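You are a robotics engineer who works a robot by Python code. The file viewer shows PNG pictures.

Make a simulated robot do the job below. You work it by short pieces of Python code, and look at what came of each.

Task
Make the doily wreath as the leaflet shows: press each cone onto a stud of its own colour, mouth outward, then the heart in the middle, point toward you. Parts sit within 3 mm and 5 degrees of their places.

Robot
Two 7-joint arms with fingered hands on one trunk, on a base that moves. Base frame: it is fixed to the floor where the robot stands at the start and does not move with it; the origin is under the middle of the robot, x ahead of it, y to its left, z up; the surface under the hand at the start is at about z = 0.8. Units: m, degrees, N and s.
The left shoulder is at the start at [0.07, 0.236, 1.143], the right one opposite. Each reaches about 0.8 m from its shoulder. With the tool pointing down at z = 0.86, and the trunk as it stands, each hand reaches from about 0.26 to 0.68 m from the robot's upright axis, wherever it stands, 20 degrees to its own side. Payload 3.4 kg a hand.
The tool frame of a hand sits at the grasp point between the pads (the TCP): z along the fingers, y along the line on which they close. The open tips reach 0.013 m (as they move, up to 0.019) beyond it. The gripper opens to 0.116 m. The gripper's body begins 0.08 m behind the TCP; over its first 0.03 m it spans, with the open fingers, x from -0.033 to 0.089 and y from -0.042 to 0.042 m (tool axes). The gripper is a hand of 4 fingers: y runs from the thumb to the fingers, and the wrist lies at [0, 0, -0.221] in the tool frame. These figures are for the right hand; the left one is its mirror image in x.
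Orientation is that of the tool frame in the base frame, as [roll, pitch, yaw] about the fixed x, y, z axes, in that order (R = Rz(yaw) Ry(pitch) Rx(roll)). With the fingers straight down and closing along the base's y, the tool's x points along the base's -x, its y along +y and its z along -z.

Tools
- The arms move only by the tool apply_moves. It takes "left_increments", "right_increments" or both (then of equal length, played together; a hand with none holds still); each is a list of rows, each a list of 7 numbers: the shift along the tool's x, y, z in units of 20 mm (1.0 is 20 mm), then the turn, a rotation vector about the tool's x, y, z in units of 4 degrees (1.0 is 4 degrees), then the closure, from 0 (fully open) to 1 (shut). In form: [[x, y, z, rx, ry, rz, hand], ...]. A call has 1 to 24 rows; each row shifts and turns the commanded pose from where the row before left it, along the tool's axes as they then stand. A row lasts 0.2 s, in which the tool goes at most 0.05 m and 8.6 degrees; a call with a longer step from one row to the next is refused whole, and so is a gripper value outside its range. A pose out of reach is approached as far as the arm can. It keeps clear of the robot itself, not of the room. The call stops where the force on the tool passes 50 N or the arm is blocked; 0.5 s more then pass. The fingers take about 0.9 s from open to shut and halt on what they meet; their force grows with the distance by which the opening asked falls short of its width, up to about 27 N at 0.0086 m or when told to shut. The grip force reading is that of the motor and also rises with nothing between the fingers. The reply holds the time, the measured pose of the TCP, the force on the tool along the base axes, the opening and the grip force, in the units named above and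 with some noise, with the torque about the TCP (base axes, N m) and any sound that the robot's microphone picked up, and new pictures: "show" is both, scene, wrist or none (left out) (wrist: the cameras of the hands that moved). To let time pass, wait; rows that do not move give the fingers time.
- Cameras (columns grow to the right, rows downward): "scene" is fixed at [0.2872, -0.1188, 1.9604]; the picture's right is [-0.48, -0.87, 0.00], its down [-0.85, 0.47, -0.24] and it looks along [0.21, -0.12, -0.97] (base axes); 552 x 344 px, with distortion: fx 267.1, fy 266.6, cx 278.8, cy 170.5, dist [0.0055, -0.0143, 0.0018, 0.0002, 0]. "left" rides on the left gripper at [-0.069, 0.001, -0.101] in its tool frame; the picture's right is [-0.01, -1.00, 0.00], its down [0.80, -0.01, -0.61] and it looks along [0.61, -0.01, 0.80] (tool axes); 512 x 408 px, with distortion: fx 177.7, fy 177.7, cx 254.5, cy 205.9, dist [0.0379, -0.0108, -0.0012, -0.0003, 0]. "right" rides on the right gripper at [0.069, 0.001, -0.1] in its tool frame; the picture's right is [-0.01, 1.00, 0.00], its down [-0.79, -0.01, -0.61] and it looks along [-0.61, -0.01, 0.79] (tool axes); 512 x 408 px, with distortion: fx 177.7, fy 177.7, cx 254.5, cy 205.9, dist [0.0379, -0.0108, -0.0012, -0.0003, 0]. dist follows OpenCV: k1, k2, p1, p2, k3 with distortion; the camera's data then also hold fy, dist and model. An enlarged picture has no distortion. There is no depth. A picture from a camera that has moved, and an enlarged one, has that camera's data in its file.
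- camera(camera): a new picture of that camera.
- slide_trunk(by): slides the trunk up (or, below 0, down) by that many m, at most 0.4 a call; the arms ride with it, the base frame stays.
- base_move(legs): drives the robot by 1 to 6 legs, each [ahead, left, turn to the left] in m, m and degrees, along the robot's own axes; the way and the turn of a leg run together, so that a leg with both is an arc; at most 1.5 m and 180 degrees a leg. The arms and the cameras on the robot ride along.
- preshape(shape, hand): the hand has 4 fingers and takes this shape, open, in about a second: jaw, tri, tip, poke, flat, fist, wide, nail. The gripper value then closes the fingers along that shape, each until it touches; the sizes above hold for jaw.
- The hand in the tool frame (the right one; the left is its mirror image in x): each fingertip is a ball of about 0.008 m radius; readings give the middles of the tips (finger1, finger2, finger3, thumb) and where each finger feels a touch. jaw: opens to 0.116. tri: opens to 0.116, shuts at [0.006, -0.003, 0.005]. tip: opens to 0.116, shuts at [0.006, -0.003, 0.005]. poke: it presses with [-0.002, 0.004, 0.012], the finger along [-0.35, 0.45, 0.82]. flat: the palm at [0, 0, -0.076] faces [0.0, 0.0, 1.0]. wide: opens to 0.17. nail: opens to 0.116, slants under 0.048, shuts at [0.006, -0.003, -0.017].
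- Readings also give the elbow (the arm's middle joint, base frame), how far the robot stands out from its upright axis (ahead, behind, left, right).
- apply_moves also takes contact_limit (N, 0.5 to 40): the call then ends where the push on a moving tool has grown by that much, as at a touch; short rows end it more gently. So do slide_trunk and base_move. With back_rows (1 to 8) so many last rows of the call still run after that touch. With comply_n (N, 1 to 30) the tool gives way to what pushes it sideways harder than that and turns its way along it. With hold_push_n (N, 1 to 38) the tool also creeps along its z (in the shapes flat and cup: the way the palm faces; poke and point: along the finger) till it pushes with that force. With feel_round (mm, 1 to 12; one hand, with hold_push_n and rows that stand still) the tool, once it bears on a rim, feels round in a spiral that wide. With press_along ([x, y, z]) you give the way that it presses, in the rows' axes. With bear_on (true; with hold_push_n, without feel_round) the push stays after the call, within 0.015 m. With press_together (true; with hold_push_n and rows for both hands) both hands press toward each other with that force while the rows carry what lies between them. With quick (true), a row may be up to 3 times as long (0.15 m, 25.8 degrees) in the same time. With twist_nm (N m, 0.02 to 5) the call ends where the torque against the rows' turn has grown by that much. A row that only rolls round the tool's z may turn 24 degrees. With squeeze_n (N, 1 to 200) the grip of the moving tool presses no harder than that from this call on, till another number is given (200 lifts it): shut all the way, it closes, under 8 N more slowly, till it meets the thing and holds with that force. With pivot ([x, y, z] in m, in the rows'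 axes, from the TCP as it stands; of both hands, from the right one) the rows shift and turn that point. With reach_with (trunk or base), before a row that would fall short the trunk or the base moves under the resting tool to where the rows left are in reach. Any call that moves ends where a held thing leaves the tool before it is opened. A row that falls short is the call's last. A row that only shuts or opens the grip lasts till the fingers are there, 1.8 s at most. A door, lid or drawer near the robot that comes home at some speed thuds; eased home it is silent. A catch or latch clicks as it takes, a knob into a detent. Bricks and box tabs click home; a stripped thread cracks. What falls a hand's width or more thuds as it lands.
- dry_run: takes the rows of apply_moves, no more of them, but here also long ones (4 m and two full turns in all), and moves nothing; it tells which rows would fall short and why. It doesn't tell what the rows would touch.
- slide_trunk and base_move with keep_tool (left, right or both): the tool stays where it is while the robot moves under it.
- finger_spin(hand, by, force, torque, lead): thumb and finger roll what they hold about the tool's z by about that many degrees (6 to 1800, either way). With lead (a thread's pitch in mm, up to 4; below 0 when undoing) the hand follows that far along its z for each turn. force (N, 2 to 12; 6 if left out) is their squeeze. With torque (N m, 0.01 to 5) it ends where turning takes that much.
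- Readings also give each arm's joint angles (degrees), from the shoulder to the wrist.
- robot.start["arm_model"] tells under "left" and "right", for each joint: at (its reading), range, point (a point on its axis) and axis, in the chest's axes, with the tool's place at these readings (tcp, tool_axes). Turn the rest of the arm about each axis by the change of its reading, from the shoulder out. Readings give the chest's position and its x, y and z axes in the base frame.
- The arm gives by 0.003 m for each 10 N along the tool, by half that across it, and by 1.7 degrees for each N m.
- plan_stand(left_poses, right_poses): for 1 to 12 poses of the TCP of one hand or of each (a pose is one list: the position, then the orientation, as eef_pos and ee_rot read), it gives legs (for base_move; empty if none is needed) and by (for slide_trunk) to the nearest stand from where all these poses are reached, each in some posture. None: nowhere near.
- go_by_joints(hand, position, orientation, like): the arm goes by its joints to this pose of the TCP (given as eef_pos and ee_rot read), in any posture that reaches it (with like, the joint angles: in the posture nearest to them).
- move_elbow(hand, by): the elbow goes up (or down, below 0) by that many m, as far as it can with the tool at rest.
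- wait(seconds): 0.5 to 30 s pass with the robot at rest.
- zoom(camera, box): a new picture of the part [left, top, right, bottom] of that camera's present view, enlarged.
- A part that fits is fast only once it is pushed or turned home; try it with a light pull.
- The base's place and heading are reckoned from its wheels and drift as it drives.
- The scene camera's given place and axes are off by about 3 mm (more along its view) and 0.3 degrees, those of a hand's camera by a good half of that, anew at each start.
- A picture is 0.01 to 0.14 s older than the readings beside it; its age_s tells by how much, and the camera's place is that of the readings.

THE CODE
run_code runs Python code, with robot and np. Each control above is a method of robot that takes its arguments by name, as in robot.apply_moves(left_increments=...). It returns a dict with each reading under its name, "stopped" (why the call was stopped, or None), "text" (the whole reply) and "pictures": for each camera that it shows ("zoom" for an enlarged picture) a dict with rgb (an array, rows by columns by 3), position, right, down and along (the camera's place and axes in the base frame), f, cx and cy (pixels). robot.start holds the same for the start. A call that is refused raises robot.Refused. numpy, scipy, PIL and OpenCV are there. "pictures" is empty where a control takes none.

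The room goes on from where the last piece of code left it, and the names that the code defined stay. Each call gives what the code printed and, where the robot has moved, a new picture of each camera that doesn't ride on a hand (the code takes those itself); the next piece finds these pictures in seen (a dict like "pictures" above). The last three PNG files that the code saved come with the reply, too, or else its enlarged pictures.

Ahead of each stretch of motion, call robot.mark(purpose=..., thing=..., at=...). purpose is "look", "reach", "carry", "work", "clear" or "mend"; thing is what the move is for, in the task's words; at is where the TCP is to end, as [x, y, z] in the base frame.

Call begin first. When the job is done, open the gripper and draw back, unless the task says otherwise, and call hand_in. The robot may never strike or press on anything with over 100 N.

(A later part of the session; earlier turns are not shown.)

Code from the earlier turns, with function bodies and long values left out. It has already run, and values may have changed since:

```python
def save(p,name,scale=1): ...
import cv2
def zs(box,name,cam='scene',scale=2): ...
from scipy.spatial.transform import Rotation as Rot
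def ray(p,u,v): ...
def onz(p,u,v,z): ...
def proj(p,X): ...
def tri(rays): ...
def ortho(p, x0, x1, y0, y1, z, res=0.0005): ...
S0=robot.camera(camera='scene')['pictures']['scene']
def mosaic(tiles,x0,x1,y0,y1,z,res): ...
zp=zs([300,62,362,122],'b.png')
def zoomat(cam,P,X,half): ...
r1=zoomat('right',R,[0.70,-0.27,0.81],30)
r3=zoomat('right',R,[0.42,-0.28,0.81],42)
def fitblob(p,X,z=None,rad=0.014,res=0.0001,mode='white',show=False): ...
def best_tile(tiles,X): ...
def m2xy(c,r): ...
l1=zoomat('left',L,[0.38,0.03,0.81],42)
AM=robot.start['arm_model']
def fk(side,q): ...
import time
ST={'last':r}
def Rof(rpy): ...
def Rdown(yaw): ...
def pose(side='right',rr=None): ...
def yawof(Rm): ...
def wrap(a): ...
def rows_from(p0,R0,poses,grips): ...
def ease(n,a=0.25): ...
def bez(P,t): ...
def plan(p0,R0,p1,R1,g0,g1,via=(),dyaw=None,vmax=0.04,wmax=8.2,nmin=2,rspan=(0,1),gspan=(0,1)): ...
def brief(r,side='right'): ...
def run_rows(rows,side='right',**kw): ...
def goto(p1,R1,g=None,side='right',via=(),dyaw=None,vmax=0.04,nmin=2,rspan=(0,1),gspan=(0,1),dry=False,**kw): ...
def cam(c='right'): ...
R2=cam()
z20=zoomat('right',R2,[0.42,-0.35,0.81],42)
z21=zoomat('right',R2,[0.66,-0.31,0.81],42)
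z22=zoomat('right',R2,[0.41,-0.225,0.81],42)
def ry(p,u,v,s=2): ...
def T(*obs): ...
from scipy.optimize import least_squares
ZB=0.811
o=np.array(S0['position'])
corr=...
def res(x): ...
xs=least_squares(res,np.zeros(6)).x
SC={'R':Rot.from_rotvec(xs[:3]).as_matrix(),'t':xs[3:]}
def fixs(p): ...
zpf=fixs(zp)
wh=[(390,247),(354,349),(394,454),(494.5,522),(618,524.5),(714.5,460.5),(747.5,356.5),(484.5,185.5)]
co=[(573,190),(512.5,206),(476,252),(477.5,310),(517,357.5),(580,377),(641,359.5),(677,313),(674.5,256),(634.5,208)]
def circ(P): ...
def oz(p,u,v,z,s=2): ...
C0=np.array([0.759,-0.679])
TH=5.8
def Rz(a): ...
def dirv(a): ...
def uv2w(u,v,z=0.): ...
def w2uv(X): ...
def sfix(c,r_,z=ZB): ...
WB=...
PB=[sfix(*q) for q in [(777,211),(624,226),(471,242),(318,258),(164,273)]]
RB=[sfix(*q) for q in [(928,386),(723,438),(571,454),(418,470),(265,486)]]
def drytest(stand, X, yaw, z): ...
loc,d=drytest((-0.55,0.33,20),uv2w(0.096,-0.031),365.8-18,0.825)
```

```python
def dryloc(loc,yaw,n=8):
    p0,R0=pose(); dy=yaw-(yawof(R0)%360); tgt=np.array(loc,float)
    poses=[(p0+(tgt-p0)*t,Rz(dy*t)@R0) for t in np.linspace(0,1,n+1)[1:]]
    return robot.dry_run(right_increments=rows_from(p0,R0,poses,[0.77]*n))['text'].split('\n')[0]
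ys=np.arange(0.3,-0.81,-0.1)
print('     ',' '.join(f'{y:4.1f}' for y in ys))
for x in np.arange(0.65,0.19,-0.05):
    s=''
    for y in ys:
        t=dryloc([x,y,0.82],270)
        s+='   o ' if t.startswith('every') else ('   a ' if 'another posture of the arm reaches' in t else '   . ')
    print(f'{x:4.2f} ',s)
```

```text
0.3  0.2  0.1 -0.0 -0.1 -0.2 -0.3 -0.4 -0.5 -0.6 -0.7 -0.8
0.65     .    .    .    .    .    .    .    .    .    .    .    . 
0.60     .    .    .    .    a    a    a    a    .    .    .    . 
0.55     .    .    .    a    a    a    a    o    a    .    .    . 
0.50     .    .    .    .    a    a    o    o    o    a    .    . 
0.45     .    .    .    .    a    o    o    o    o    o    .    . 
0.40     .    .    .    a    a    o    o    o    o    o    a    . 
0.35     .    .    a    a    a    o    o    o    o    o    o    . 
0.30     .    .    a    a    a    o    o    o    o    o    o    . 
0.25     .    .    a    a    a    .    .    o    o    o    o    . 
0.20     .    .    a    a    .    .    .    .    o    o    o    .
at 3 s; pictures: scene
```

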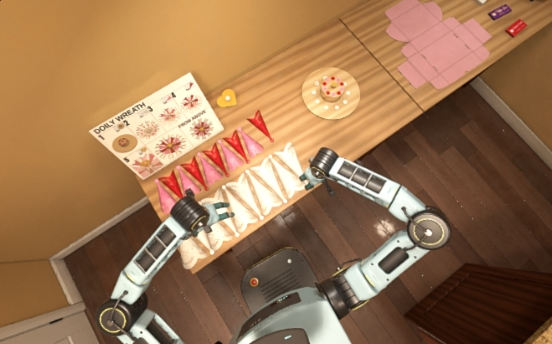

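```python
LIM=np.array(AM['right']['range'])
def ik(side,p,Rt,q0,qref=None,w=0.02,it=60):
    q=np.array(q0,float)
    for k in range(it):
        pp,Rm,pts,ax=fk(side,q)
        e=np.r_[p-pp,0.3*Rot.from_matrix(Rt@Rm.T).as_rotvec()]
        J=np.vstack([np.cross(ax,pp-pts).T,0.3*ax.T])
        Jp=J.T@np.linalg.inv(J@J.T+1e-4*np.eye(6))
        dq=Jp@e
        if qref is not None and k<it-10:
            mid=(np.array(qref)-q); mid[6]=0
            dq+=(np.eye(7)-Jp@J)@np.radians(mid)*0.3
        m=np.abs(dq).max()
        if m>0.3: dq*=0.3/m
        q=np.clip(q+np.degrees(dq),LIM[:,0],LIM[:,1])
    pp,Rm,pts,ax=fk(side,q)
    return q,np.linalg.norm(p-pp)+0.3*np.linalg.norm(Rot.from_matrix(Rt@Rm.T).as_rotvec()),pts
qref=[60,50,-60,75,-60,70,0]
for loc in [(0.44,-0.35),(0.3,-0.05),(0.28,-0.2),(0.5,0.0),(0.6,-0.25),(0.45,-0.6),(0.3,-0.7),(0.35,0.1),(0.2,-0.5)]:
    for z in (0.82,0.92):
        p=np.array([loc[0],loc[1],z])-np.array([0.0034,-0.002,1.143])
        q,e,pts=ik('right',p,Rdown(0),[60,50,-60,80,-60,70,0],qref)
        print(loc,z,np.round(q),round(e,4),'elbow',pts[3]+[0,0,1.143])
```

```text
(0.44, -0.35) 0.82 [  59.   71.  -72.  104. -102.   81.  -57.] 0.0 elbow [ 0.1693 -0.4851  1.0924]
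(0.44, -0.35) 0.92 [ 67.  73. -65. 108. -95.  95. -57.] 0.0 elbow [ 0.1679 -0.4893  1.1153]
(0.3, -0.05) 0.82 [  70.   31.  -93.  126. -112.   89.    6.] 0.0 elbow [ 0.2999 -0.3524  1.0559]
(0.3, -0.05) 0.92 [ 81.  31. -83. 130. -94.  97.   9.] 0.0 elbow [ 0.3142 -0.3504  1.1075]
(0.28, -0.2) 0.82 [  53.   69.  -79.  144. -117.   86.  -16.] 0.0 elbow [ 0.1685 -0.481   1.0741]
(0.28, -0.2) 0.92 [ 65.  71. -66. 144. -94.  97. -14.] 0.0493 elbow [ 0.1763 -0.4847  1.1063]
(0.5, 0.0) 0.82 [  78.   10.  -92.   72. -100.   83.  -27.] 0.0 elbow [ 0.3352 -0.2528  1.0846]
(0.5, 0.0) 0.92 [ 87.  11. -87.  76. -93.  92. -25.] 0.0 elbow [ 0.3408 -0.2597  1.132 ]
(0.6, -0.25) 0.82 [ 77.  30. -86.  54. -98.  82. -65.] 0.0 elbow [ 0.3125 -0.347   1.0896]
(0.6, -0.25) 0.92 [ 86.  33. -83.  59. -95.  93. -63.] 0.0 elbow [ 0.3127 -0.3581  1.1303]
(0.45, -0.6) 0.82 [  62.   72.  -71.   57.  -93.   79. -106.] 0.0 elbow [ 0.1691 -0.4868  1.1006]
(0.45, -0.6) 0.92 [  72.   75.  -66.   62.  -97.   94. -105.] 0.0 elbow [ 0.161  -0.4928  1.1254]
(0.3, -0.7) 0.82 [  47.   94.  -73.   61.  -74.   69. -125.] 0.0 elbow [ 0.0797 -0.5097  1.1434]
(0.3, -0.7) 0.92 [  54.  100.  -63.   65.  -81.   85. -123.] 0.0 elbow [ 0.0589 -0.5089  1.1661]
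(0.35, 0.1) 0.82 [  77.   -1.  -96.   90. -103.   84.    3.] 0.0 elbow [ 0.3322 -0.2001  1.0791]
(0.35, 0.1) 0.92 [ 88.  -1. -88.  93. -92.  92.   4.] 0.0 elbow [ 0.3401 -0.2026  1.1337]
(0.2, -0.5) 0.82 [ 47. 126. -88. 127. -89.  49. -89.] 0.0 elbow [-0.0344 -0.4722  1.2385]
(0.2, -0.5) 0.92 [ 60. 137. -77. 131. -78.  70. -96.] 0.0 elbow [-0.0861 -0.4417  1.2403]
at 3 s; pictures: none, as the robot has not moved
```

```python
from scipy.interpolate import RegularGridInterpolator as RGI
gx=np.arange(0.1,0.66,0.025); gy=np.arange(-0.82,0.26,0.025)
MARG=np.full((len(gx),len(gy)),-1.0); OFF=np.zeros_like(MARG)
for i,x in enumerate(gx):
    for j,y in enumerate(gy):
        dsh=np.hypot(x-0.07,y+0.237)
        if dsh>0.6 or dsh<0.2: continue
        ok=1e9
        for z in (0.82,0.94):
            p=np.array([x,y,z])-np.array([0.0034,-0.002,1.143])
            yw=np.degrees(np.arctan2(y+0.237,x-0.07))-60
            q,e,pts=ik('right',p,Rdown(yw),[60,50,-60,80,-60,70,0],qref,it=30)
            m=min((q[:6]-LIM[:6,0]).min(),(LIM[:6,1]-q[:6]).min())
            ok=min(ok,m if e<1e-3 else -1)
            if z==0.82: OFF[i,j]=q[6]+yw
        MARG[i,j]=ok
print('     ',' '.join(f'{y:5.2f}' for y in gy[::-3]))
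for i in range(len(gx)-1,-1,-2):
    print(f'{gx[i]:4.2f} ',' '.join(f'{OFF[i,j]:5.0f}' if MARG[i,j]>10 else '    .' for j in range(len(gy)-1,-1,-3)))
```

```text
0.26  0.18  0.11  0.03 -0.04 -0.12 -0.19 -0.27 -0.34 -0.42 -0.49 -0.57 -0.64 -0.72 -0.79
0.65      .     .     .     .     .     .     .     .     .     .     .     .     .     .     .
0.60      .     .     .     .   -56   -55   -60   -68   -78   -93     .     .     .     .     .
0.55      .     .     .   -40   -39   -43   -49   -58   -69   -81   -96     .     .     .     .
0.50      .     .     .   -27   -28   -34   -41   -51   -62   -75   -89  -105     .     .     .
0.45      .     .   -18   -16   -19   -26   -35   -46   -58   -70   -84   -99  -120     .     .
0.40      .     .    -7    -7   -11   -18   -29   -41   -54   -67   -82   -97  -114     .     .
0.35      .     .     2     2    -3   -11   -23   -36   -50   -66   -81   -96  -112  -133     .
0.30      .     .    12    11     6     .     .     .     .   -65   -82   -97  -113  -131     .
0.25      .     .    21    21     .     .     .     .     .     .   -84  -100  -116  -133     .
0.20      .     .    30    31     .     .     .     .     .     .     .  -105  -121  -137     .
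0.15      .     .     .     .     .     .     .     .     .     .     .     .  -127  -142  -163
0.10      .     .     .     .     .     .     .     .     .     .     .     .     .  -148  -168
at 3 s; pictures: none, as the robot has not moved
```

```python
fM=RGI((gx,gy),MARG,bounds_error=False,fill_value=-1); fO=RGI((gx,gy),OFF,bounds_error=False,fill_value=0)
STs=np.array([(u,v,h) for u in np.arange(-0.70,-0.41,0.04) for v in np.arange(0.1,0.86,0.05) for h in (-5.8,5,15,25)])
def legclear(s):
    out=1e9
    for leg in ((-0.30,0.91),(-0.30,-0.29)):
        l=(Rz(-s[2])@np.array([leg[0]-s[0],leg[1]-s[1],0]))[:2]
        dd=np.maximum(np.abs(l)-np.array([0.14,0.14]),0); out=min(out,np.linalg.norm(dd)-0.10)
    return out
STs=np.array([s for s in STs if legclear(s)>0.09]); print(len(STs))
def feas(S,u,v,yaw,rmax=0.54):
    du=u-S[:,0]; dv=v-S[:,1]; c=np.cos(np.radians(S[:,2])); s=np.sin(np.radians(S[:,2]))
    x=c*du+s*dv; y=-s*du+c*dv
    j7=wrap(fO(np.c_[x,y])-(yaw-S[:,2]))
    ok=(fM(np.c_[x,y])>12)&(np.hypot(x-0.07,y+0.237)<rmax)&((x>0.31)|(y<-0.5))&(y<0.06)&(np.abs(j7)<158)
    return ok,x,y,j7
D=np.hypot(STs[:,None,0]-STs[None,:,0],STs[:,None,1]-STs[None,:,1])+np.abs(STs[:,None,2]-STs[None,:,2])*0.005
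D=(D+0.2*(D>0)).astype(np.float32)
def solve(picks,studs,start):
    n=len(picks); INF=np.float32(1e6)
    pk=[np.where(feas(STs,*p)[0],0,INF).astype(np.float32) for p in picks]; pl=[np.where(feas(STs,*s)[0],0,INF).astype(np.float32) for s in studs]
    d0=np.hypot(STs[:,0]-start[0],STs[:,1]-start[1])+np.abs(STs[:,2]-start[2])*0.005
    cur={0:(d0+0.2*(d0>0.03)+pk[0]).astype(np.float32)}; hist=[]
    def yy(a): return (a-90)%360
    for i in range(n):
        nxt={};bp={}
        for mask,c in cur.items():
            idx=np.where(c<1e5)[0]; Mx=c[idx,None]+D[idx]; a1=idx[Mx.argmin(0)]; c1=Mx.min(0)
            for k in range(len(studs)):
                if mask>>k&1: continue
                tc=0.001*(abs(yy(studs[k][2])-yy(picks[i][2]))+(abs(yy(studs[k][2])-yy(picks[i+1][2])) if i+1<n else 0))
                c2=c1+pl[k]+tc; m2=mask|1<<k
                if m2 not in nxt: nxt[m2]=np.full(len(STs),1e7,np.float32); bp[m2]=[np.zeros(len(STs),int),np.zeros(len(STs),int)]
                b=c2<nxt[m2]; nxt[m2][b]=c2[b]; bp[m2][0][b]=k; bp[m2][1][b]=a1[b]
        b2={}
        if i+1<n:
            cur={}
            for m,c in nxt.items():
                idx=np.where(c<1e5)[0]
                if len(idx)==0: continue
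                Mx=c[idx,None]+D[idx]; b2[m]=idx[Mx.argmin(0)]; cur[m]=Mx.min(0)+pk[i+1]
        hist.append((bp,b2))
    m=min(nxt,key=lambda m:nxt[m].min()); s=nxt[m].argmin(); print('cost',nxt[m][s]); out=[]
    for i in range(n-1,-1,-1):
        bp,_=hist[i]; k=bp[m][0][s]; sp=bp[m][1][s]; out.append((i,sp,k,s)); m^=1<<k
        if i: s=hist[i-1][1][m][sp]
    out=out[::-1]
    for i,sp,k,s in out:
        f1=feas(STs[[sp]],*picks[i]); f2=feas(STs[[s]],*studs[k])
        print(i+1,'pick at',STs[sp],np.round([f1[1][0],f1[2][0],f1[3][0]],2),'-> stud',studs[k][2],'at',STs[s],np.round([f2[1][0],f2[2][0],f2[3][0]],2))
    return out
picks=[]
for i,X in enumerate(WB):
    a=0 if i%2==0 else 180; q=w2uv(X)+0.022*dirv(a); picks.append((q[0],q[1],a))
studs=[(*(0.104*dirv(a))[:2],a) for a in range(18,360,36)]
s0=w2uv([0,0]); print(s0)
t=time.time(); sol=solve(picks,studs,(s0[0],s0[1],-5.8)); print(time.time()-t)
```

```text
394
[-0.6865  0.7522  0.    ]
cost 5.8174114
1 pick at [-0.62  0.4   5.  ] [ 0.33 -0.07  2.86] -> stud 234 at [-0.62  0.4   5.  ] [ 0.51 -0.53 32.58]
2 pick at [-0.62  0.4   5.  ] [  0.5   -0.02 157.54] -> stud 18 at [-0.58  0.35 25.  ] [  0.48  -0.58 -97.05]
3 pick at [-0.58  0.35 25.  ] [ 0.33 -0.   29.23] -> stud 270 at [-0.58  0.35 25.  ] [ 0.33 -0.66  0.2 ]
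4 pick at [-0.7  0.4 25. ] [  0.59  -0.11 153.94] -> stud 198 at [-0.7  0.4 25. ] [ 0.36 -0.65 74.68]
5 pick at [-0.7  0.4 25. ] [0.47 0.01 4.78] -> stud 306 at [-0.42  0.5  25.  ] [  0.19  -0.73 -61.59]
6 pick at [-0.42  0.5  25.  ] [   0.34    0.03 -151.79] -> stud 342 at [-0.42  0.5  25.  ] [  0.25  -0.7  -85.72]
7 pick at [-0.54  0.55 25.  ] [ 0.31  0.05 34.8 ] -> stud 54 at [-0.54  0.55 25.  ] [   0.35   -0.68 -148.45]
8 pick at [-0.7   0.65 25.  ] [  0.58  -0.12 154.34] -> stud 126 at [-0.58  0.65 25.  ] [  0.23  -0.73 122.07]
9 pick at [-0.58  0.65 25.  ] [ 0.36  0.06 26.46] -> stud 162 at [-0.58  0.65 25.  ] [ 0.17 -0.76 73.34]
10 pick at [-0.7  0.8 25. ] [  0.57  -0.14 155.79] -> stud 90 at [-0.54  0.45 25.  ] [   0.34   -0.54 -155.42]
0.6826441287994385
at 3 s; pictures: none, as the robot has not moved
```

```python
CH=np.array([0.0034,-0.002,1.143])
tgt=np.array([0.4204,-0.3499,0])+0.022*dirv(5.8); tgt[2]=0.90
q1,e,pts=ik('right',tgt-CH,Rdown(5.8),[60,70,-70,100,-100,85,-60],[60,70,-65,100,-95,85,0]); print(tgt,q1,e,pts[3]+CH)
q0=np.array(ST['last']['right_joint angles'])
for t in np.linspace(0,1,9):
    p,Rm,pts,_=fk('right',q0+(q1-q0)*t); print(round(t,2),p+CH,np.degrees(np.arccos(-Rm[2,2])).round(1),pts[3]+CH)
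```

```text
[ 0.4423 -0.3477  0.9   ] [ 63.8328  72.3032 -64.0239 107.4349 -96.9673  93.2291 -62.6292] 4.037608838247448e-16 [ 0.173  -0.4897  1.1077]
0.0 [ 0.4074 -0.3435  1.0035] 0.2 [ 0.1329 -0.4571  1.2961]
0.12 [ 0.4005 -0.3865  1.0014] 2.0 [ 0.1058 -0.4766  1.2738]
0.25 [ 0.3923 -0.4148  0.9893] 3.2 [ 0.0873 -0.4919  1.2452]
0.38 [ 0.3872 -0.4282  0.9702] 4.5 [ 0.079  -0.5029  1.2132]
0.5 [ 0.3878 -0.4277  0.9482] 5.7 [ 0.0812 -0.5092  1.181 ]
0.62 [ 0.3947 -0.416   0.9275] 6.4 [ 0.0935 -0.5109  1.1518]
0.75 [ 0.407  -0.3962  0.9113] 6.0 [ 0.1144 -0.508   1.1285]
0.88 [ 0.4233 -0.3721  0.9017] 4.0 [ 0.1418 -0.5009  1.1133]
code20:7: RuntimeWarning: invalid value encountered in arccos
  p,Rm,pts,_=fk('right',q0+(q1-q0)*t); print(round(t,2),p+CH,np.degrees(np.arccos(-Rm[2,2])).round(1),pts[3]+CH)
1.0 [ 0.4423 -0.3477  0.9   ] nan [ 0.173  -0.4897  1.1077]
at 3 s; pictures: none, as the robot has not moved
```

```python
robot.mark(purpose='reach',thing='white cone',at=[0.442,-0.348,0.815])
r=robot.go_by_joints(hand='right',position=[float(x) for x in tgt],orientation=[180,0,5.8],like=[float(x) for x in q1]); ST['last']=r; brief(r)
print(r['chest position'],r['right_elbow'],r['right_fingertips'])
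R3=cam(); save(R3,'a.png',2)
z30=zoomat('right',R3,[0.435,-0.345,0.811],50); save(z30,'b.png',2)
```

```text
t 6.4 pos [0.4413, -0.348, 0.8997] rot [179.9, 0.0, 5.6] F [-0.3, -0.3, 0.2] gap 0.0268 gf 0.0 q [62.4, 72.5, -61.7, 108.1, -97.2, 94.1, -62.3] stop None
[0.0041, -0.001, 1.1431] [0.1678, -0.4901, 1.1064] [[0.0189, 0.0206, 0.0057], [-0.0191, 0.0214, 0.0045], [-0.0194, -0.0206, 0.0044], [0.0197, -0.0208, 0.0042]]
at 7 s; pictures: scene, a.png, b.png
```

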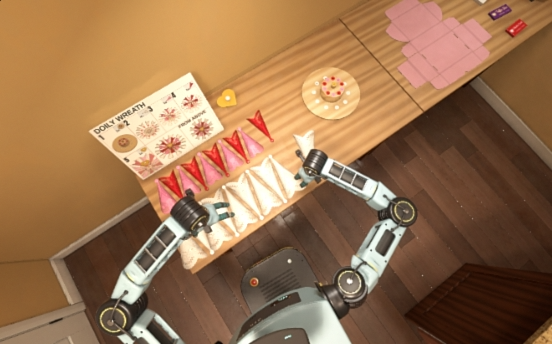

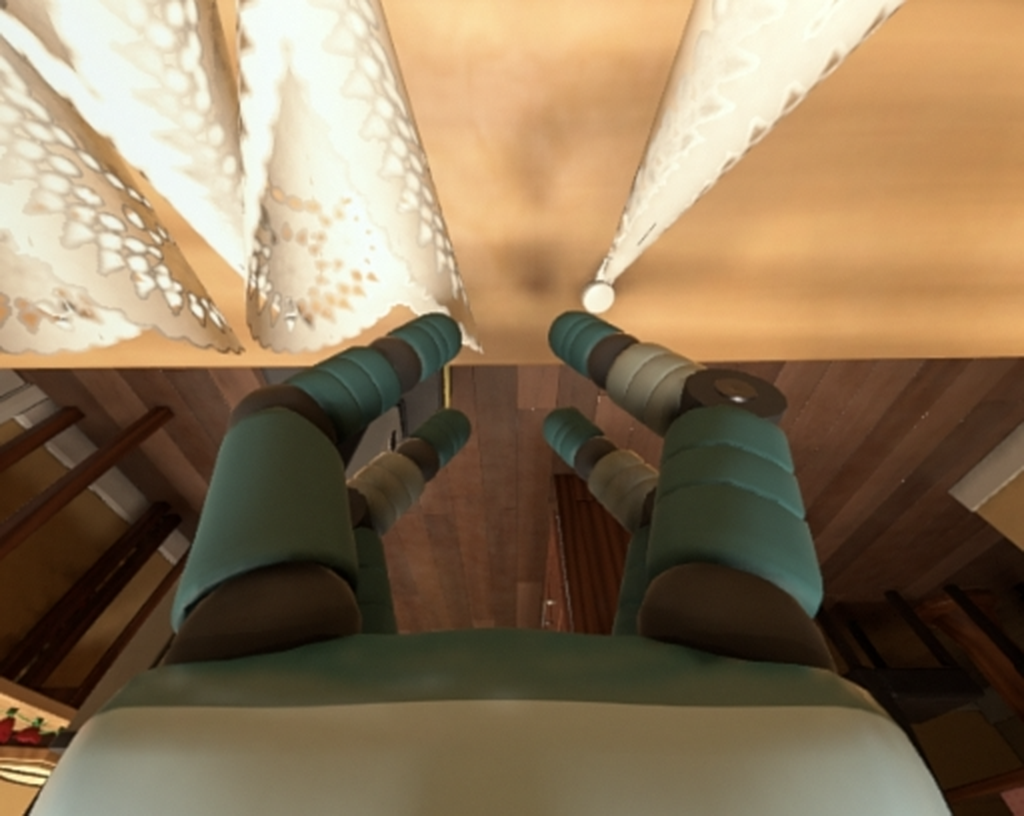

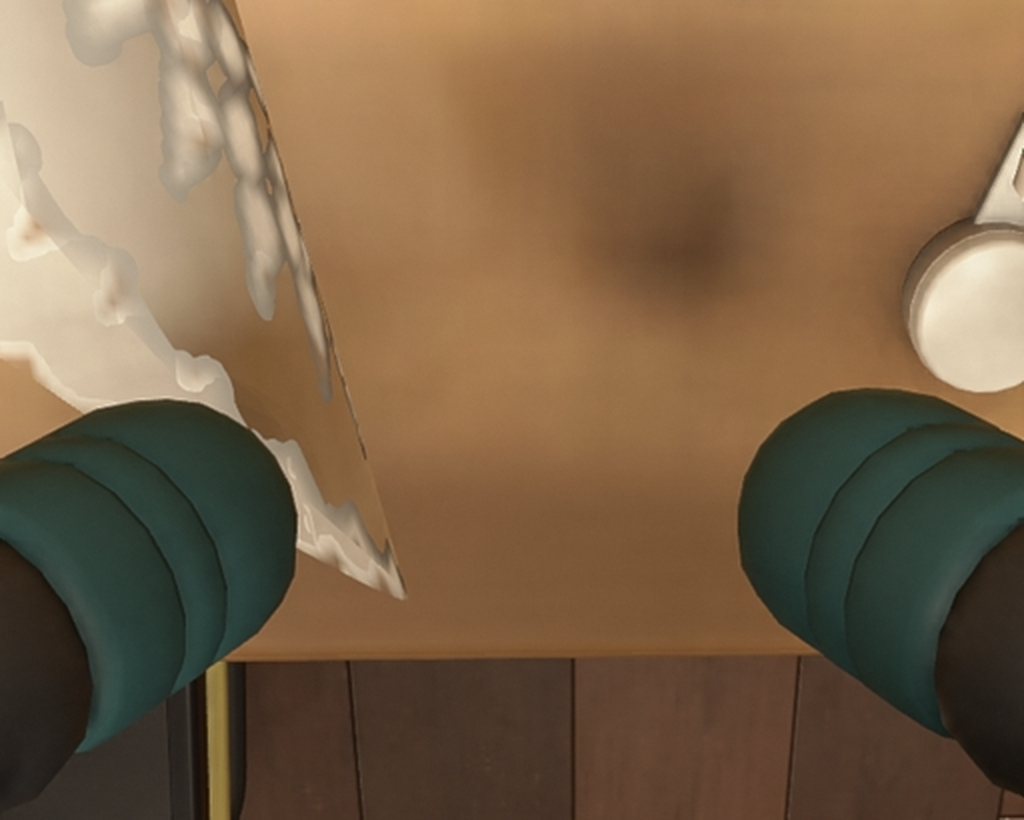

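```python
def scene_mosaic(x0,x1,y0,y1,z=0.811,res=0.0007):
    cs=proj(fixs(S0),np.array([[x0,y0,z],[x0,y1,z],[x1,y0,z],[x1,y1,z]]))
    u0,v0=np.maximum(cs.min(0),0); u1,v1=cs.max(0); tl=[]
    for y in np.arange(v0-3,v1,45):
        for x in np.arange(u0-3,u1,78):
            x=int(min(max(x,0),552-92)); y=int(min(max(y,0),344-57))
            c=onz(fixs(S0),x+46,y+28,z)
            if x0-0.25<c[0]<x1+0.25 and y0-0.25<c[1]<y1+0.25:
                tl.append(fixs(robot.zoom(camera='scene',box=[x,y,x+92,y+57])['pictures']['zoom']))
    return mosaic(tl,x0,x1,y0,y1,z,res)
M=scene_mosaic(0.33,0.85,-0.6,-0.05,res=0.0006); save(M,'a.png')
z31=zoomat('right',R3,[0.45,-0.405,0.811],50); save(z31,'b.png',2)
print(onz(R3,299,148,0.811))
```

```text
[ 0.4494 -0.3946  0.811 ]
at 7 s; pictures: a.png, b.png
```

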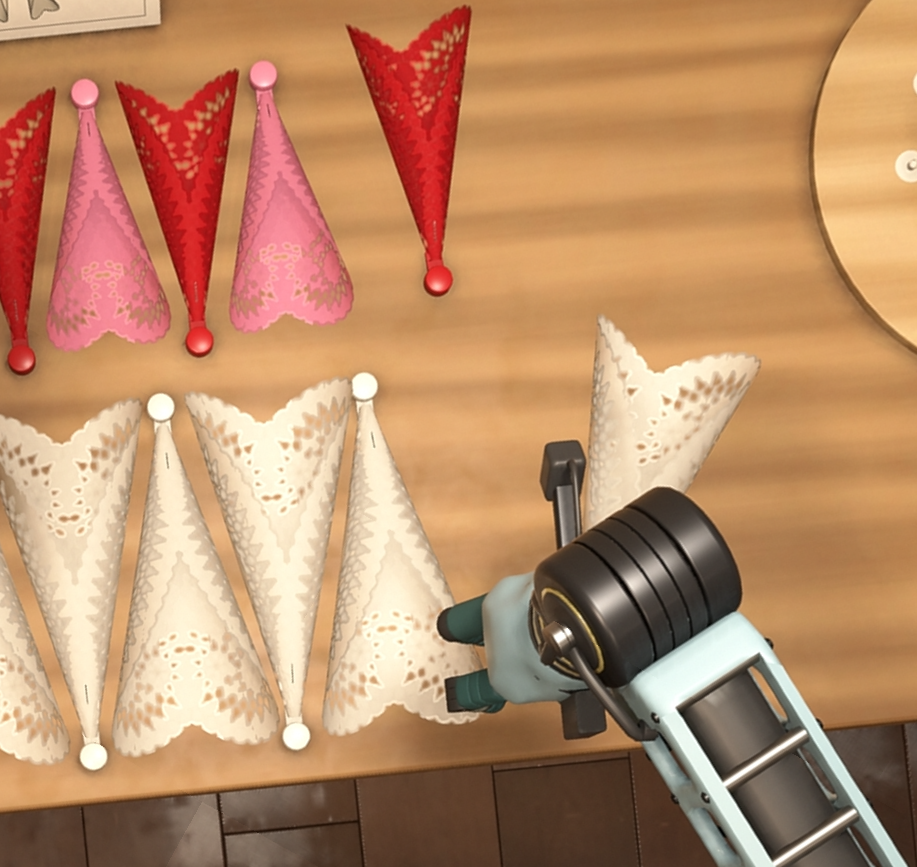

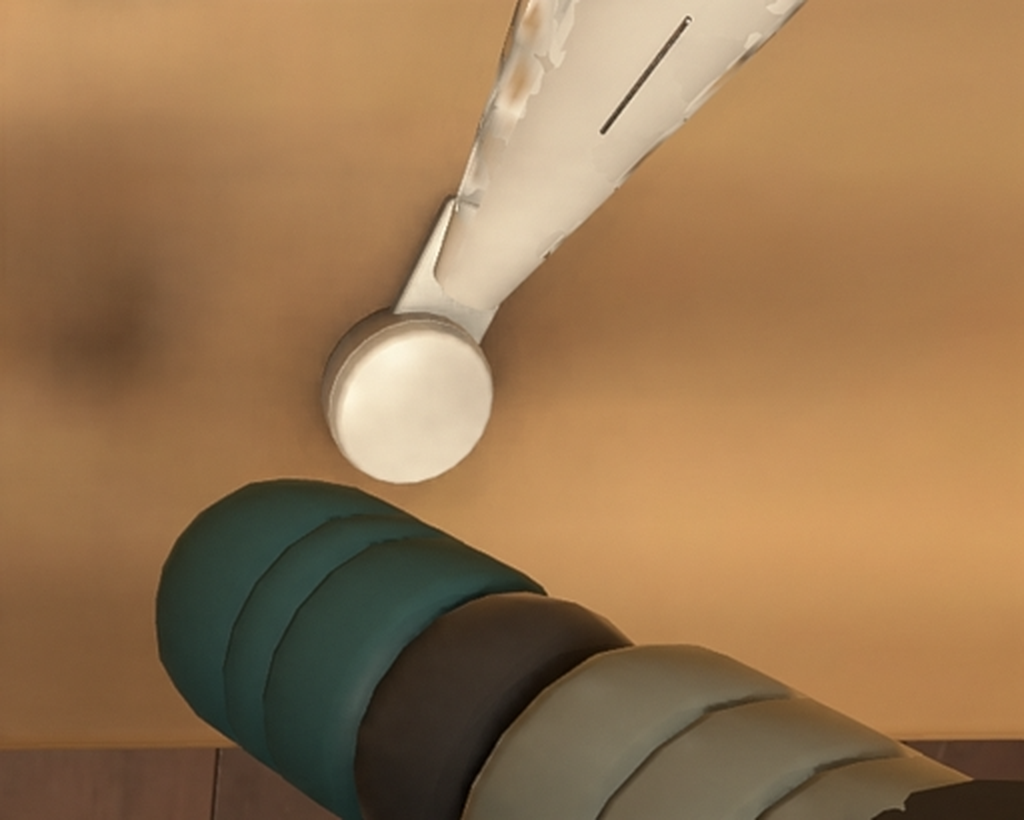

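```python
from scipy.ndimage import map_coordinates, gaussian_filter1d
ZT=0.802
def feat(rgb,col):
    f=rgb.astype(float)+3
    if col=='W': return f[...,2]/f[...,0]
    if col=='P': return f[...,2]/f[...,1]
    if col=='R': return -f[...,1]/f[...,0]
    if col=='Y': return -f[...,2]/f[...,0]
def samp(p,F,P):
    uv=proj(p,P.reshape(-1,3)); return map_coordinates(F,[uv[:,1],uv[:,0]],order=1,mode='nearest').reshape(P.shape[:-1])
def fit_circle(p,X,col,r0=0.0078,a0=None,span=115,search=0.008,fixr=False,F=None,nrm=None):
    """circle in the level plane through X; uses the arc facing away from the camera"""
    F=cv2.GaussianBlur(feat(p['rgb'],col) if F is None else F,(0,0),0.8); X=np.array(X,float)
    if a0 is None: d=X-p['position']; a0=np.degrees(np.arctan2(d[1],d[0]))
    an=np.radians(a0+np.linspace(-span,span,48)); E=np.stack([np.cos(an),np.sin(an),0*an],1)
    if search>0:
        g=np.arange(-search,search+1e-9,0.0005); O=np.stack(np.meshgrid(g,g,[0.],indexing='ij'),-1).reshape(-1,1,3)+X
        df=samp(p,F,O+E*(r0-0.0008))-samp(p,F,O+E*(r0+0.0008))
        sc=np.sort(df,1)[:,6:36].mean(1); X=O[sc.argmax(),0].copy()
    rr=r0
    for it in range(3):
        rs=rr+np.linspace(-0.0013,0.0013,53); V=samp(p,F,X+E[:,None,:]*rs[None,:,None])
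        gd=-gaussian_filter1d(V,2,axis=1,order=1); k=gd.argmax(1); w=gd.max(1)
        ok=(w>0.3*np.percentile(w,70))&(k>1)&(k<51); P=X+E*rs[k][:,None]; P=P[ok]
        f=lambda x:np.hypot(P[:,0]-x[0],P[:,1]-x[1])-(r0 if fixr else x[2])
        s=least_squares(f,[X[0],X[1],rr],loss='cauchy',f_scale=0.00012); X[:2]=s.x[:2]; rr=r0 if fixr else s.x[2]
    e=f(s.x); return X,rr,P,int((np.abs(e)<0.0002).sum())
def draw(p,pts=(),scale=2,lines=()):
    im=cv2.resize(p['rgb'],None,fx=scale,fy=scale,interpolation=cv2.INTER_CUBIC)
    for P,c in pts:
        for u,v in (proj(p,P)+0.5)*scale-0.5: cv2.circle(im,(int(round(u)),int(round(v))),2,c,-1)
    for P,c in lines:
        cv2.polylines(im,[np.round((proj(p,P)+0.5)*scale-0.5).astype(np.int32)],False,c,1,cv2.LINE_AA)
    return im
def ring(X,r,n=40): a=np.linspace(0,2*np.pi,n); return np.array(X)+r*np.stack([np.cos(a),np.sin(a),0*a],1)
ZR=0.8095
X,rr,P,n=fit_circle(z31,[0.4494,-0.3946,ZR],'W'); print(X,rr,n)
X2,rr2,P2,n2=fit_circle(z20,[0.42,-0.35,ZR],'W'); print(X2,rr2,n2)
X3,rr3,P3,n3=fit_circle(r3,[0.42,-0.35,ZR],'W'); print(X3,rr3,n3)
def cone_edges(p,B,yaw,s,al=12.8,s0=-0.004):
    # silhouette lines of a round cone lying on the table; B: button's foot
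    al=np.radians(al); A=B+dirv(yaw)*s0+[0,0,0.0005]; ax=dirv(yaw)*np.cos(al)+np.array([0,0,np.sin(al)])
    c=p['position']-A; cp=c-ax*(c@ax); e1=cp/np.linalg.norm(cp); e2=np.cross(ax,e1)
    cph=np.tan(al)*(c@ax)/np.linalg.norm(cp); sph=np.sqrt(1-cph**2); out=[]
    for sg in(1,-1):
        gdir=ax+np.tan(al)*(cph*e1+sg*sph*e2); out.append((A+np.outer(s-s0,gdir),sg*sph*e2+cph*e1))
    return out
def fit_yaw(p,B,yaw0,col,s=np.linspace(0.025,0.12,40),rng=12,als=(11.5,12,12.5,13,13.5,14)):
    F=cv2.GaussianBlur(feat(p['rgb'],col),(0,0),0.7); best=(-9,)
    H,W=F.shape
    for al in als:
        for y in np.arange(yaw0-rng,yaw0+rng,0.2):
            sc=0
            for P,nn in cone_edges(p,B,y,s,al):
                uv=proj(p,P); m=(uv[:,0]>2)&(uv[:,0]<W-3)&(uv[:,1]>2)&(uv[:,1]<H-3)
                if m.sum()>3: sc+=(samp(p,F,P[m]-nn*0.001)-samp(p,F,P[m]+nn*0.001)).sum()/len(P)
            if sc>best[0]: best=(sc,y,al)
    return best
B=np.array([X[0],X[1],ZT]); b=fit_yaw(R3,B,-18,'W'); print(b)
ed=cone_edges(R3,B,b[1],np.linspace(0.012,0.15,20),b[2]); save(draw(R3,lines=[(e[0],(255,0,0)) for e in ed]),'a.png')
ed=cone_edges(z31,B,b[1],np.linspace(0.012,0.15,20),b[2])
save(draw(z31,[(P,(255,0,0))],lines=[(ring(X,rr),(0,0,255)),(ring(B,0.008),(0,255,0))]+[(e[0],(255,0,0)) for e in ed]),'b.png')
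```

```text
[ 0.447  -0.3951  0.8095] 0.008390681909908073 41
[ 0.4209 -0.35    0.8095] 0.00813665645383629 34
[ 0.4215 -0.3504  0.8095] 0.00820369995075999 34
(np.float64(0.2608514072230506), np.float64(-16.600000000000048), 12.5)
at 7 s; pictures: a.png, b.png
```

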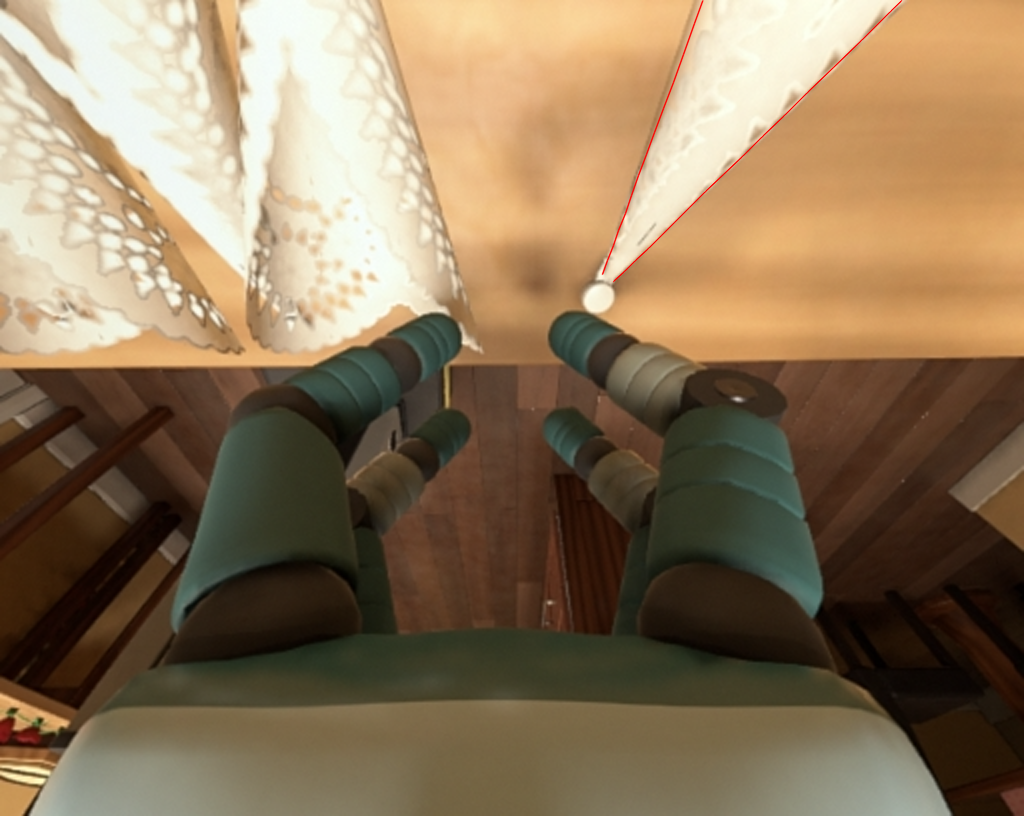

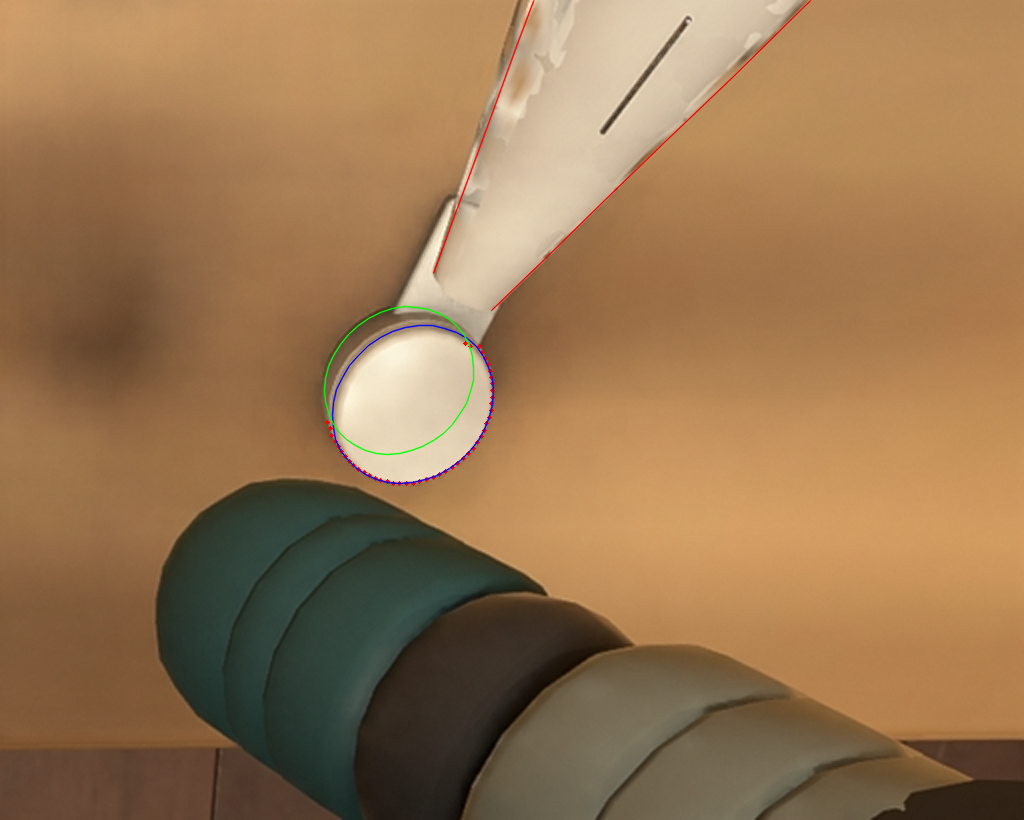

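```python
yaw=-16.4
tg=np.array([X[0],X[1],0.845])+0.021*dirv(yaw)
robot.mark(purpose='reach',thing='white cone',at=[float(tg[0]),float(tg[1]),0.817])
r=goto(tg,Rdown(yaw),g=0.74,via=[tg+[0,0,0.05]],vmax=0.025,rspan=(0,0.7))
print(tg,r['right_elbow'],r['chest position'])
R4=cam(); z40=zoomat('right',R4,[X[0]+0.008,X[1],0.811],50)
for z in (0.8095,0.812,0.815):
    print(z,fit_circle(z40,[X[0],X[1],z],'W',span=95)[:2],fit_circle(z31,[X[0],X[1],z],'W',span=95)[:2])
X4,rr,P,n=fit_circle(z40,[X[0],X[1],ZR],'W',span=95)
B=np.array([X4[0],X4[1],ZT]); b=fit_yaw(R4,B,-16,'W',rng=4); print(b)
ed=cone_edges(R4,B,b[1],np.linspace(0.012,0.12,20),b[2]); save(draw(R4,lines=[(e[0],(255,0,0)) for e in ed]),'a.png')
save(draw(z40,[(P,(255,0,0))],lines=[(ring(X4,rr),(0,0,255)),(ring(B,0.008),(0,255,0))]),'b.png')
```

```text
t 8.5 pos [0.4678, -0.4014, 0.8457] rot [179.9, 0.1, -16.0] F [0.7, -0.7, -0.6] gap 0.0294 gf 0.0 q [57.5, 70.8, -63.2, 94.6, -100.6, 86.7, -52.2] stop None
   > right joints allow a turn about the tool's z of: [220.0, -120.0]
[ 0.4671 -0.4011  0.845 ] [0.1745, -0.4869, 1.0921] [0.004, -0.0012, 1.1431]
0.8095 (array([ 0.4481, -0.3952,  0.8095]), np.float64(0.008088013234728955)) (array([ 0.4469, -0.3952,  0.8095]), np.float64(0.00832613961511898))
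0.812 (array([ 0.4497, -0.3957,  0.812 ]), np.float64(0.00793881893835001)) (array([ 0.4478, -0.3945,  0.812 ]), np.float64(0.008228340852121532))
0.815 (array([ 0.4516, -0.3962,  0.815 ]), np.float64(0.007761451305346404)) (array([ 0.4487, -0.3936,  0.815 ]), np.float64(0.008086744455685609))
(np.float64(0.35290165779133126), np.float64(-14.60000000000002), 13)
at 9 s; pictures: scene, a.png, b.png
```

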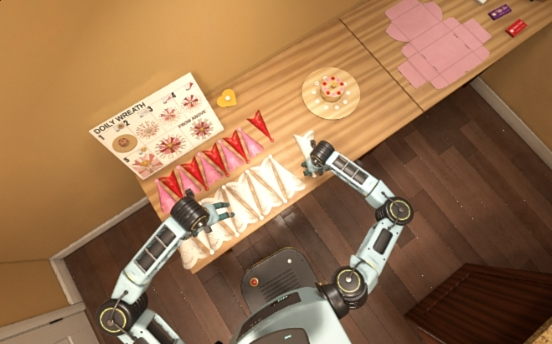

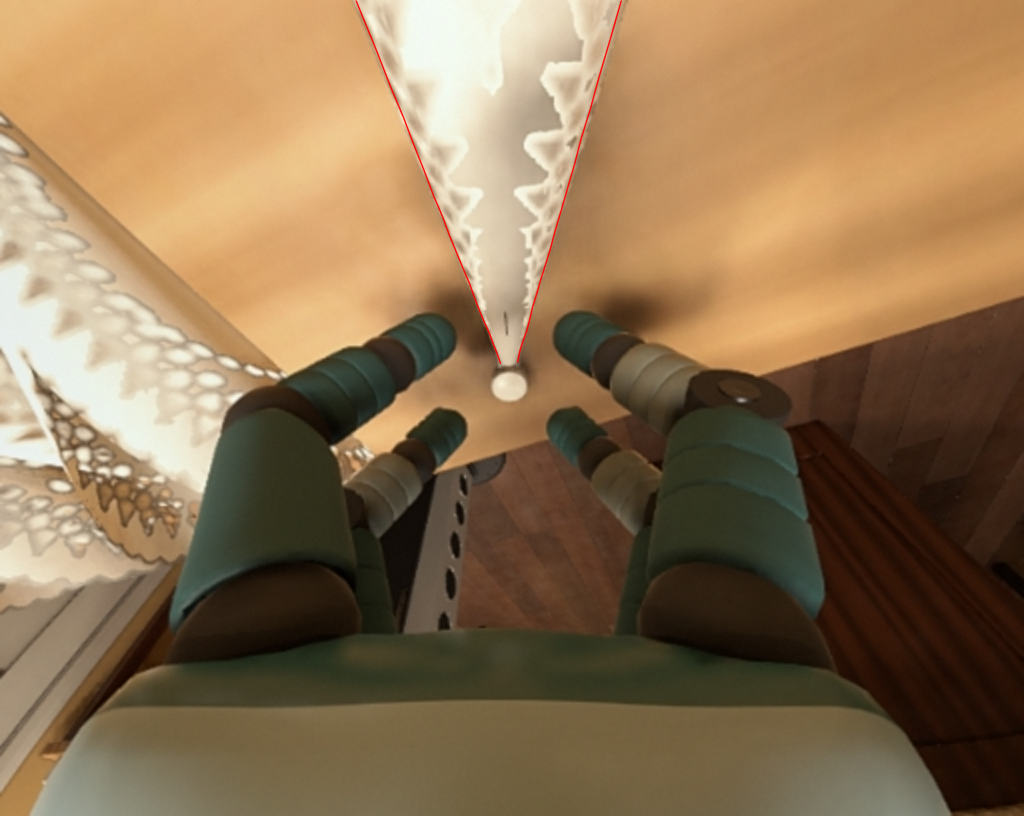

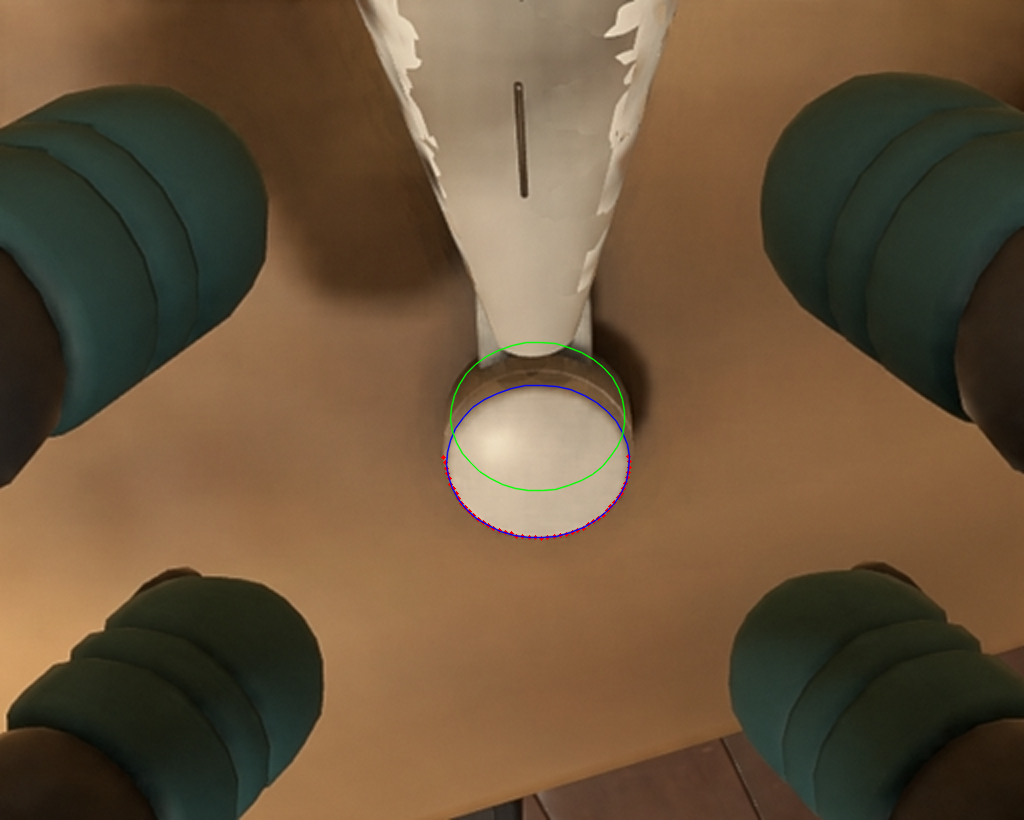

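```python
yaw=-14.7
tg=np.array([X4[0],X4[1],0.822])+0.021*dirv(yaw)
p0,R0=pose()
ps=[(p0+(tg-p0)*t,Rdown(yawof(R0)+(yaw-yawof(R0))*min(1,t*1.5))) for t in (0.25,0.5,0.75,1)]+[(tg-[0,0,0.0015*k],Rdown(yaw)) for k in range(1,9)]
r=run_rows(rows_from(p0,R0,ps,[0.74]*len(ps)),contact_limit=3)
print(tg); print(r['text'])
R5=cam(); z50=zoomat('right',R5,[X[0]+0.008,X[1],0.811],50); save(z50,'a.png',2)
print(fit_circle(z50,X4,'W',span=90)[:2])
```

```text
t 11.5 pos [0.4697, -0.3986, 0.8143] rot [-179.7, -0.1, -14.7] F [0.2, 0.1, 0.8] gap 0.0299 gf 0.1 q [54.8, 69.1, -64.6, 92.4, -102.2, 82.4, -53.9] stop stopped in row 12 (right hand): the force on the tool changed by as much as was asked; the commanded pose now lies on the row's line, as far along as the tool got
   > right joints allow a turn about the tool's z of: [220.0, -110.0]
   > stopped in row 12 (right hand): the force on the tool changed by as much as was asked; the commanded pose now lies on the row's line, as far along as the tool got
[ 0.4684 -0.4005  0.822 ]
time: 11.5
left_eef_pos: [0.4485, 0.0377, 1.0747]
left_ee_rot: [179.9, -0.1, -180.0]
left_contact_force: [0.5, 0.1, 0.3]
left_ft_torque: [0.01, -0.02, -0.01]
left_finger_gap: 0.1159
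left_grip_force: 0.0
left_shape: jaw
left_fingertips: [[-0.0187, 0.0659, 0.0046], [0.0197, 0.0664, 0.0052], [0.0183, -0.0655, 0.0044], [-0.0189, -0.0663, 0.0057]]
left_joint angles: [103.9, 20.6, -79.6, 89.3, -76.8, 105.2, -18.3]
left_elbow: [0.326, 0.3065, 1.2113]
right_eef_pos: [0.4697, -0.3986, 0.8143]
right_ee_rot: [-179.7, -0.1, -14.7]
right_contact_force: [0.2, 0.1, 0.8]
right_ft_torque: [-0.02, -0.01, -0.02]
right_finger_gap: 0.0299
right_grip_force: 0.1
right_shape: tip
right_fingertips: [[0.0187, 0.0228, 0.0044], [-0.0192, 0.0231, 0.0046], [-0.0187, -0.0228, 0.0051], [0.0183, -0.0227, 0.004]]
right_joint angles: [54.8, 69.1, -64.6, 92.4, -102.2, 82.4, -53.9]
right_elbow: [0.1776, -0.4838, 1.0829]
right joints allow a turn about the tool's z of: [220.0, -110.0]
trunk travel left (down, up): [-0.649, 0.291]
robot x, y, heading: [-0.0031, 0.0017, 0.2]
stands out: [0.564, 0.263, 0.37, 0.549]
chest position: [0.0041, -0.0012, 1.1431]
chest axes: [[1.0, 0.0, -0.0028], [0.0, 1.0, 0.0012], [0.0028, -0.0012, 1.0]]
stopped in row 12 (right hand): the force on the tool changed by as much as was asked; the commanded pose now lies on the row's line, as far along as the tool got
(array([ 0.4469, -0.3928,  0.8095]), np.float64(0.008109814021909042))
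at 12 s; pictures: scene, a.png
```

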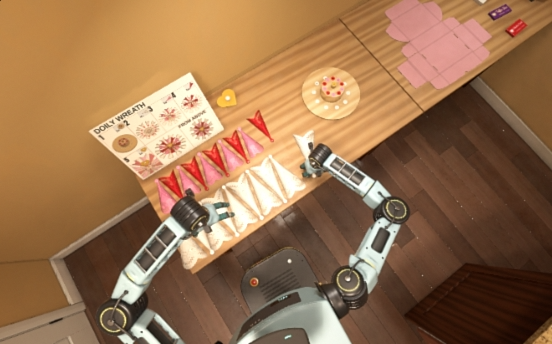

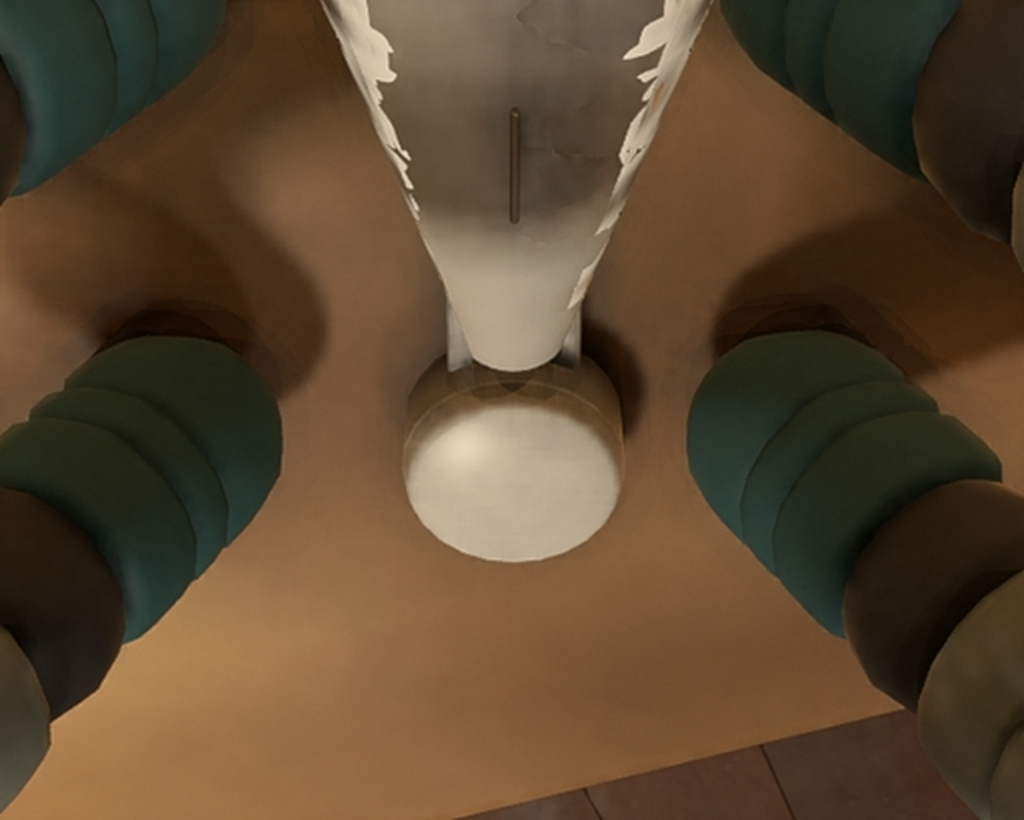

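```python
ps=[]
for i in range(8):
    c=robot.camera(camera='right'); p=c['pictures']['right']; ps.append(np.r_[p['position'],p['along'],p['right']])
print(c.keys()); ps=np.array(ps); print(ps.mean(0),ps.std(0))
p0,R0=pose()
print('cam in tool',R0.T@(R5['position']-p0),R0.T@R5['right'],R0.T@R5['down'],R0.T@R5['along'])
for nm,Pc,rd in (('R2',R2,([0.4099,-0.3439,0.9998],[180,0,179.9])),('R3',R3,([0.4413,-0.348,0.8997],[179.9,0,5.6])),('R4',R4,([0.4678,-0.4014,0.8457],[179.9,0.1,-16]))):
    Rr=Rof(rd[1]); print(nm,Rr.T@(Pc['position']-rd[0]),Rr.T@Pc['right'],Rr.T@Pc['along'])
zf=robot.zoom(camera='right',box=[190,140,320,244])['pictures']['zoom']
tips=np.array(r['right_fingertips'])
def sph(p,Xc,rad):
    d=Xc-p['position']; L=np.linalg.norm(d); d/=L; e1=np.cross(d,[0,0,1]); e1/=np.linalg.norm(e1); e2=np.cross(d,e1); a=np.linspace(0,2*np.pi,50)
    return Xc-d*rad**2/L+rad*np.sqrt(1-(rad/L)**2)*(np.outer(np.cos(a),e1)+np.outer(np.sin(a),e2))
nom=np.array([[0.019,0.023,0.005],[-0.019,0.023,0.005],[-0.019,-0.023,0.005],[0.019,-0.023,0.005]])
save(draw(zf,lines=[(sph(zf,p0+R0@t,0.008),(255,255,0)) for t in nom]),'a.png')
```

```text
dict_keys(['stopped', 'text', 'taken', 'pictures'])
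[ 0.5361 -0.4166  0.9141 -0.5831  0.1648 -0.7955 -0.2647 -0.9643 -0.0057] [0. 0. 0. 0. 0. 0. 0. 0. 0.]
cam in tool [ 0.069   0.     -0.0997] [-0.0113  0.9999  0.0004] [-0.7945 -0.0088 -0.6072] [-0.6072 -0.0073  0.7945]
R2 [ 0.0699  0.0023 -0.1018] [-0.0074  0.9999  0.0008] [-0.6078 -0.0051  0.7941]
R3 [ 0.0706  0.0003 -0.1015] [-0.0076  0.9999  0.0022] [-0.6054 -0.0065  0.7959]
R4 [ 0.0687  0.0005 -0.0993] [-0.0117  1.      0.0003] [-0.6075 -0.0073  0.7944]
at 12 s; pictures: a.png
```

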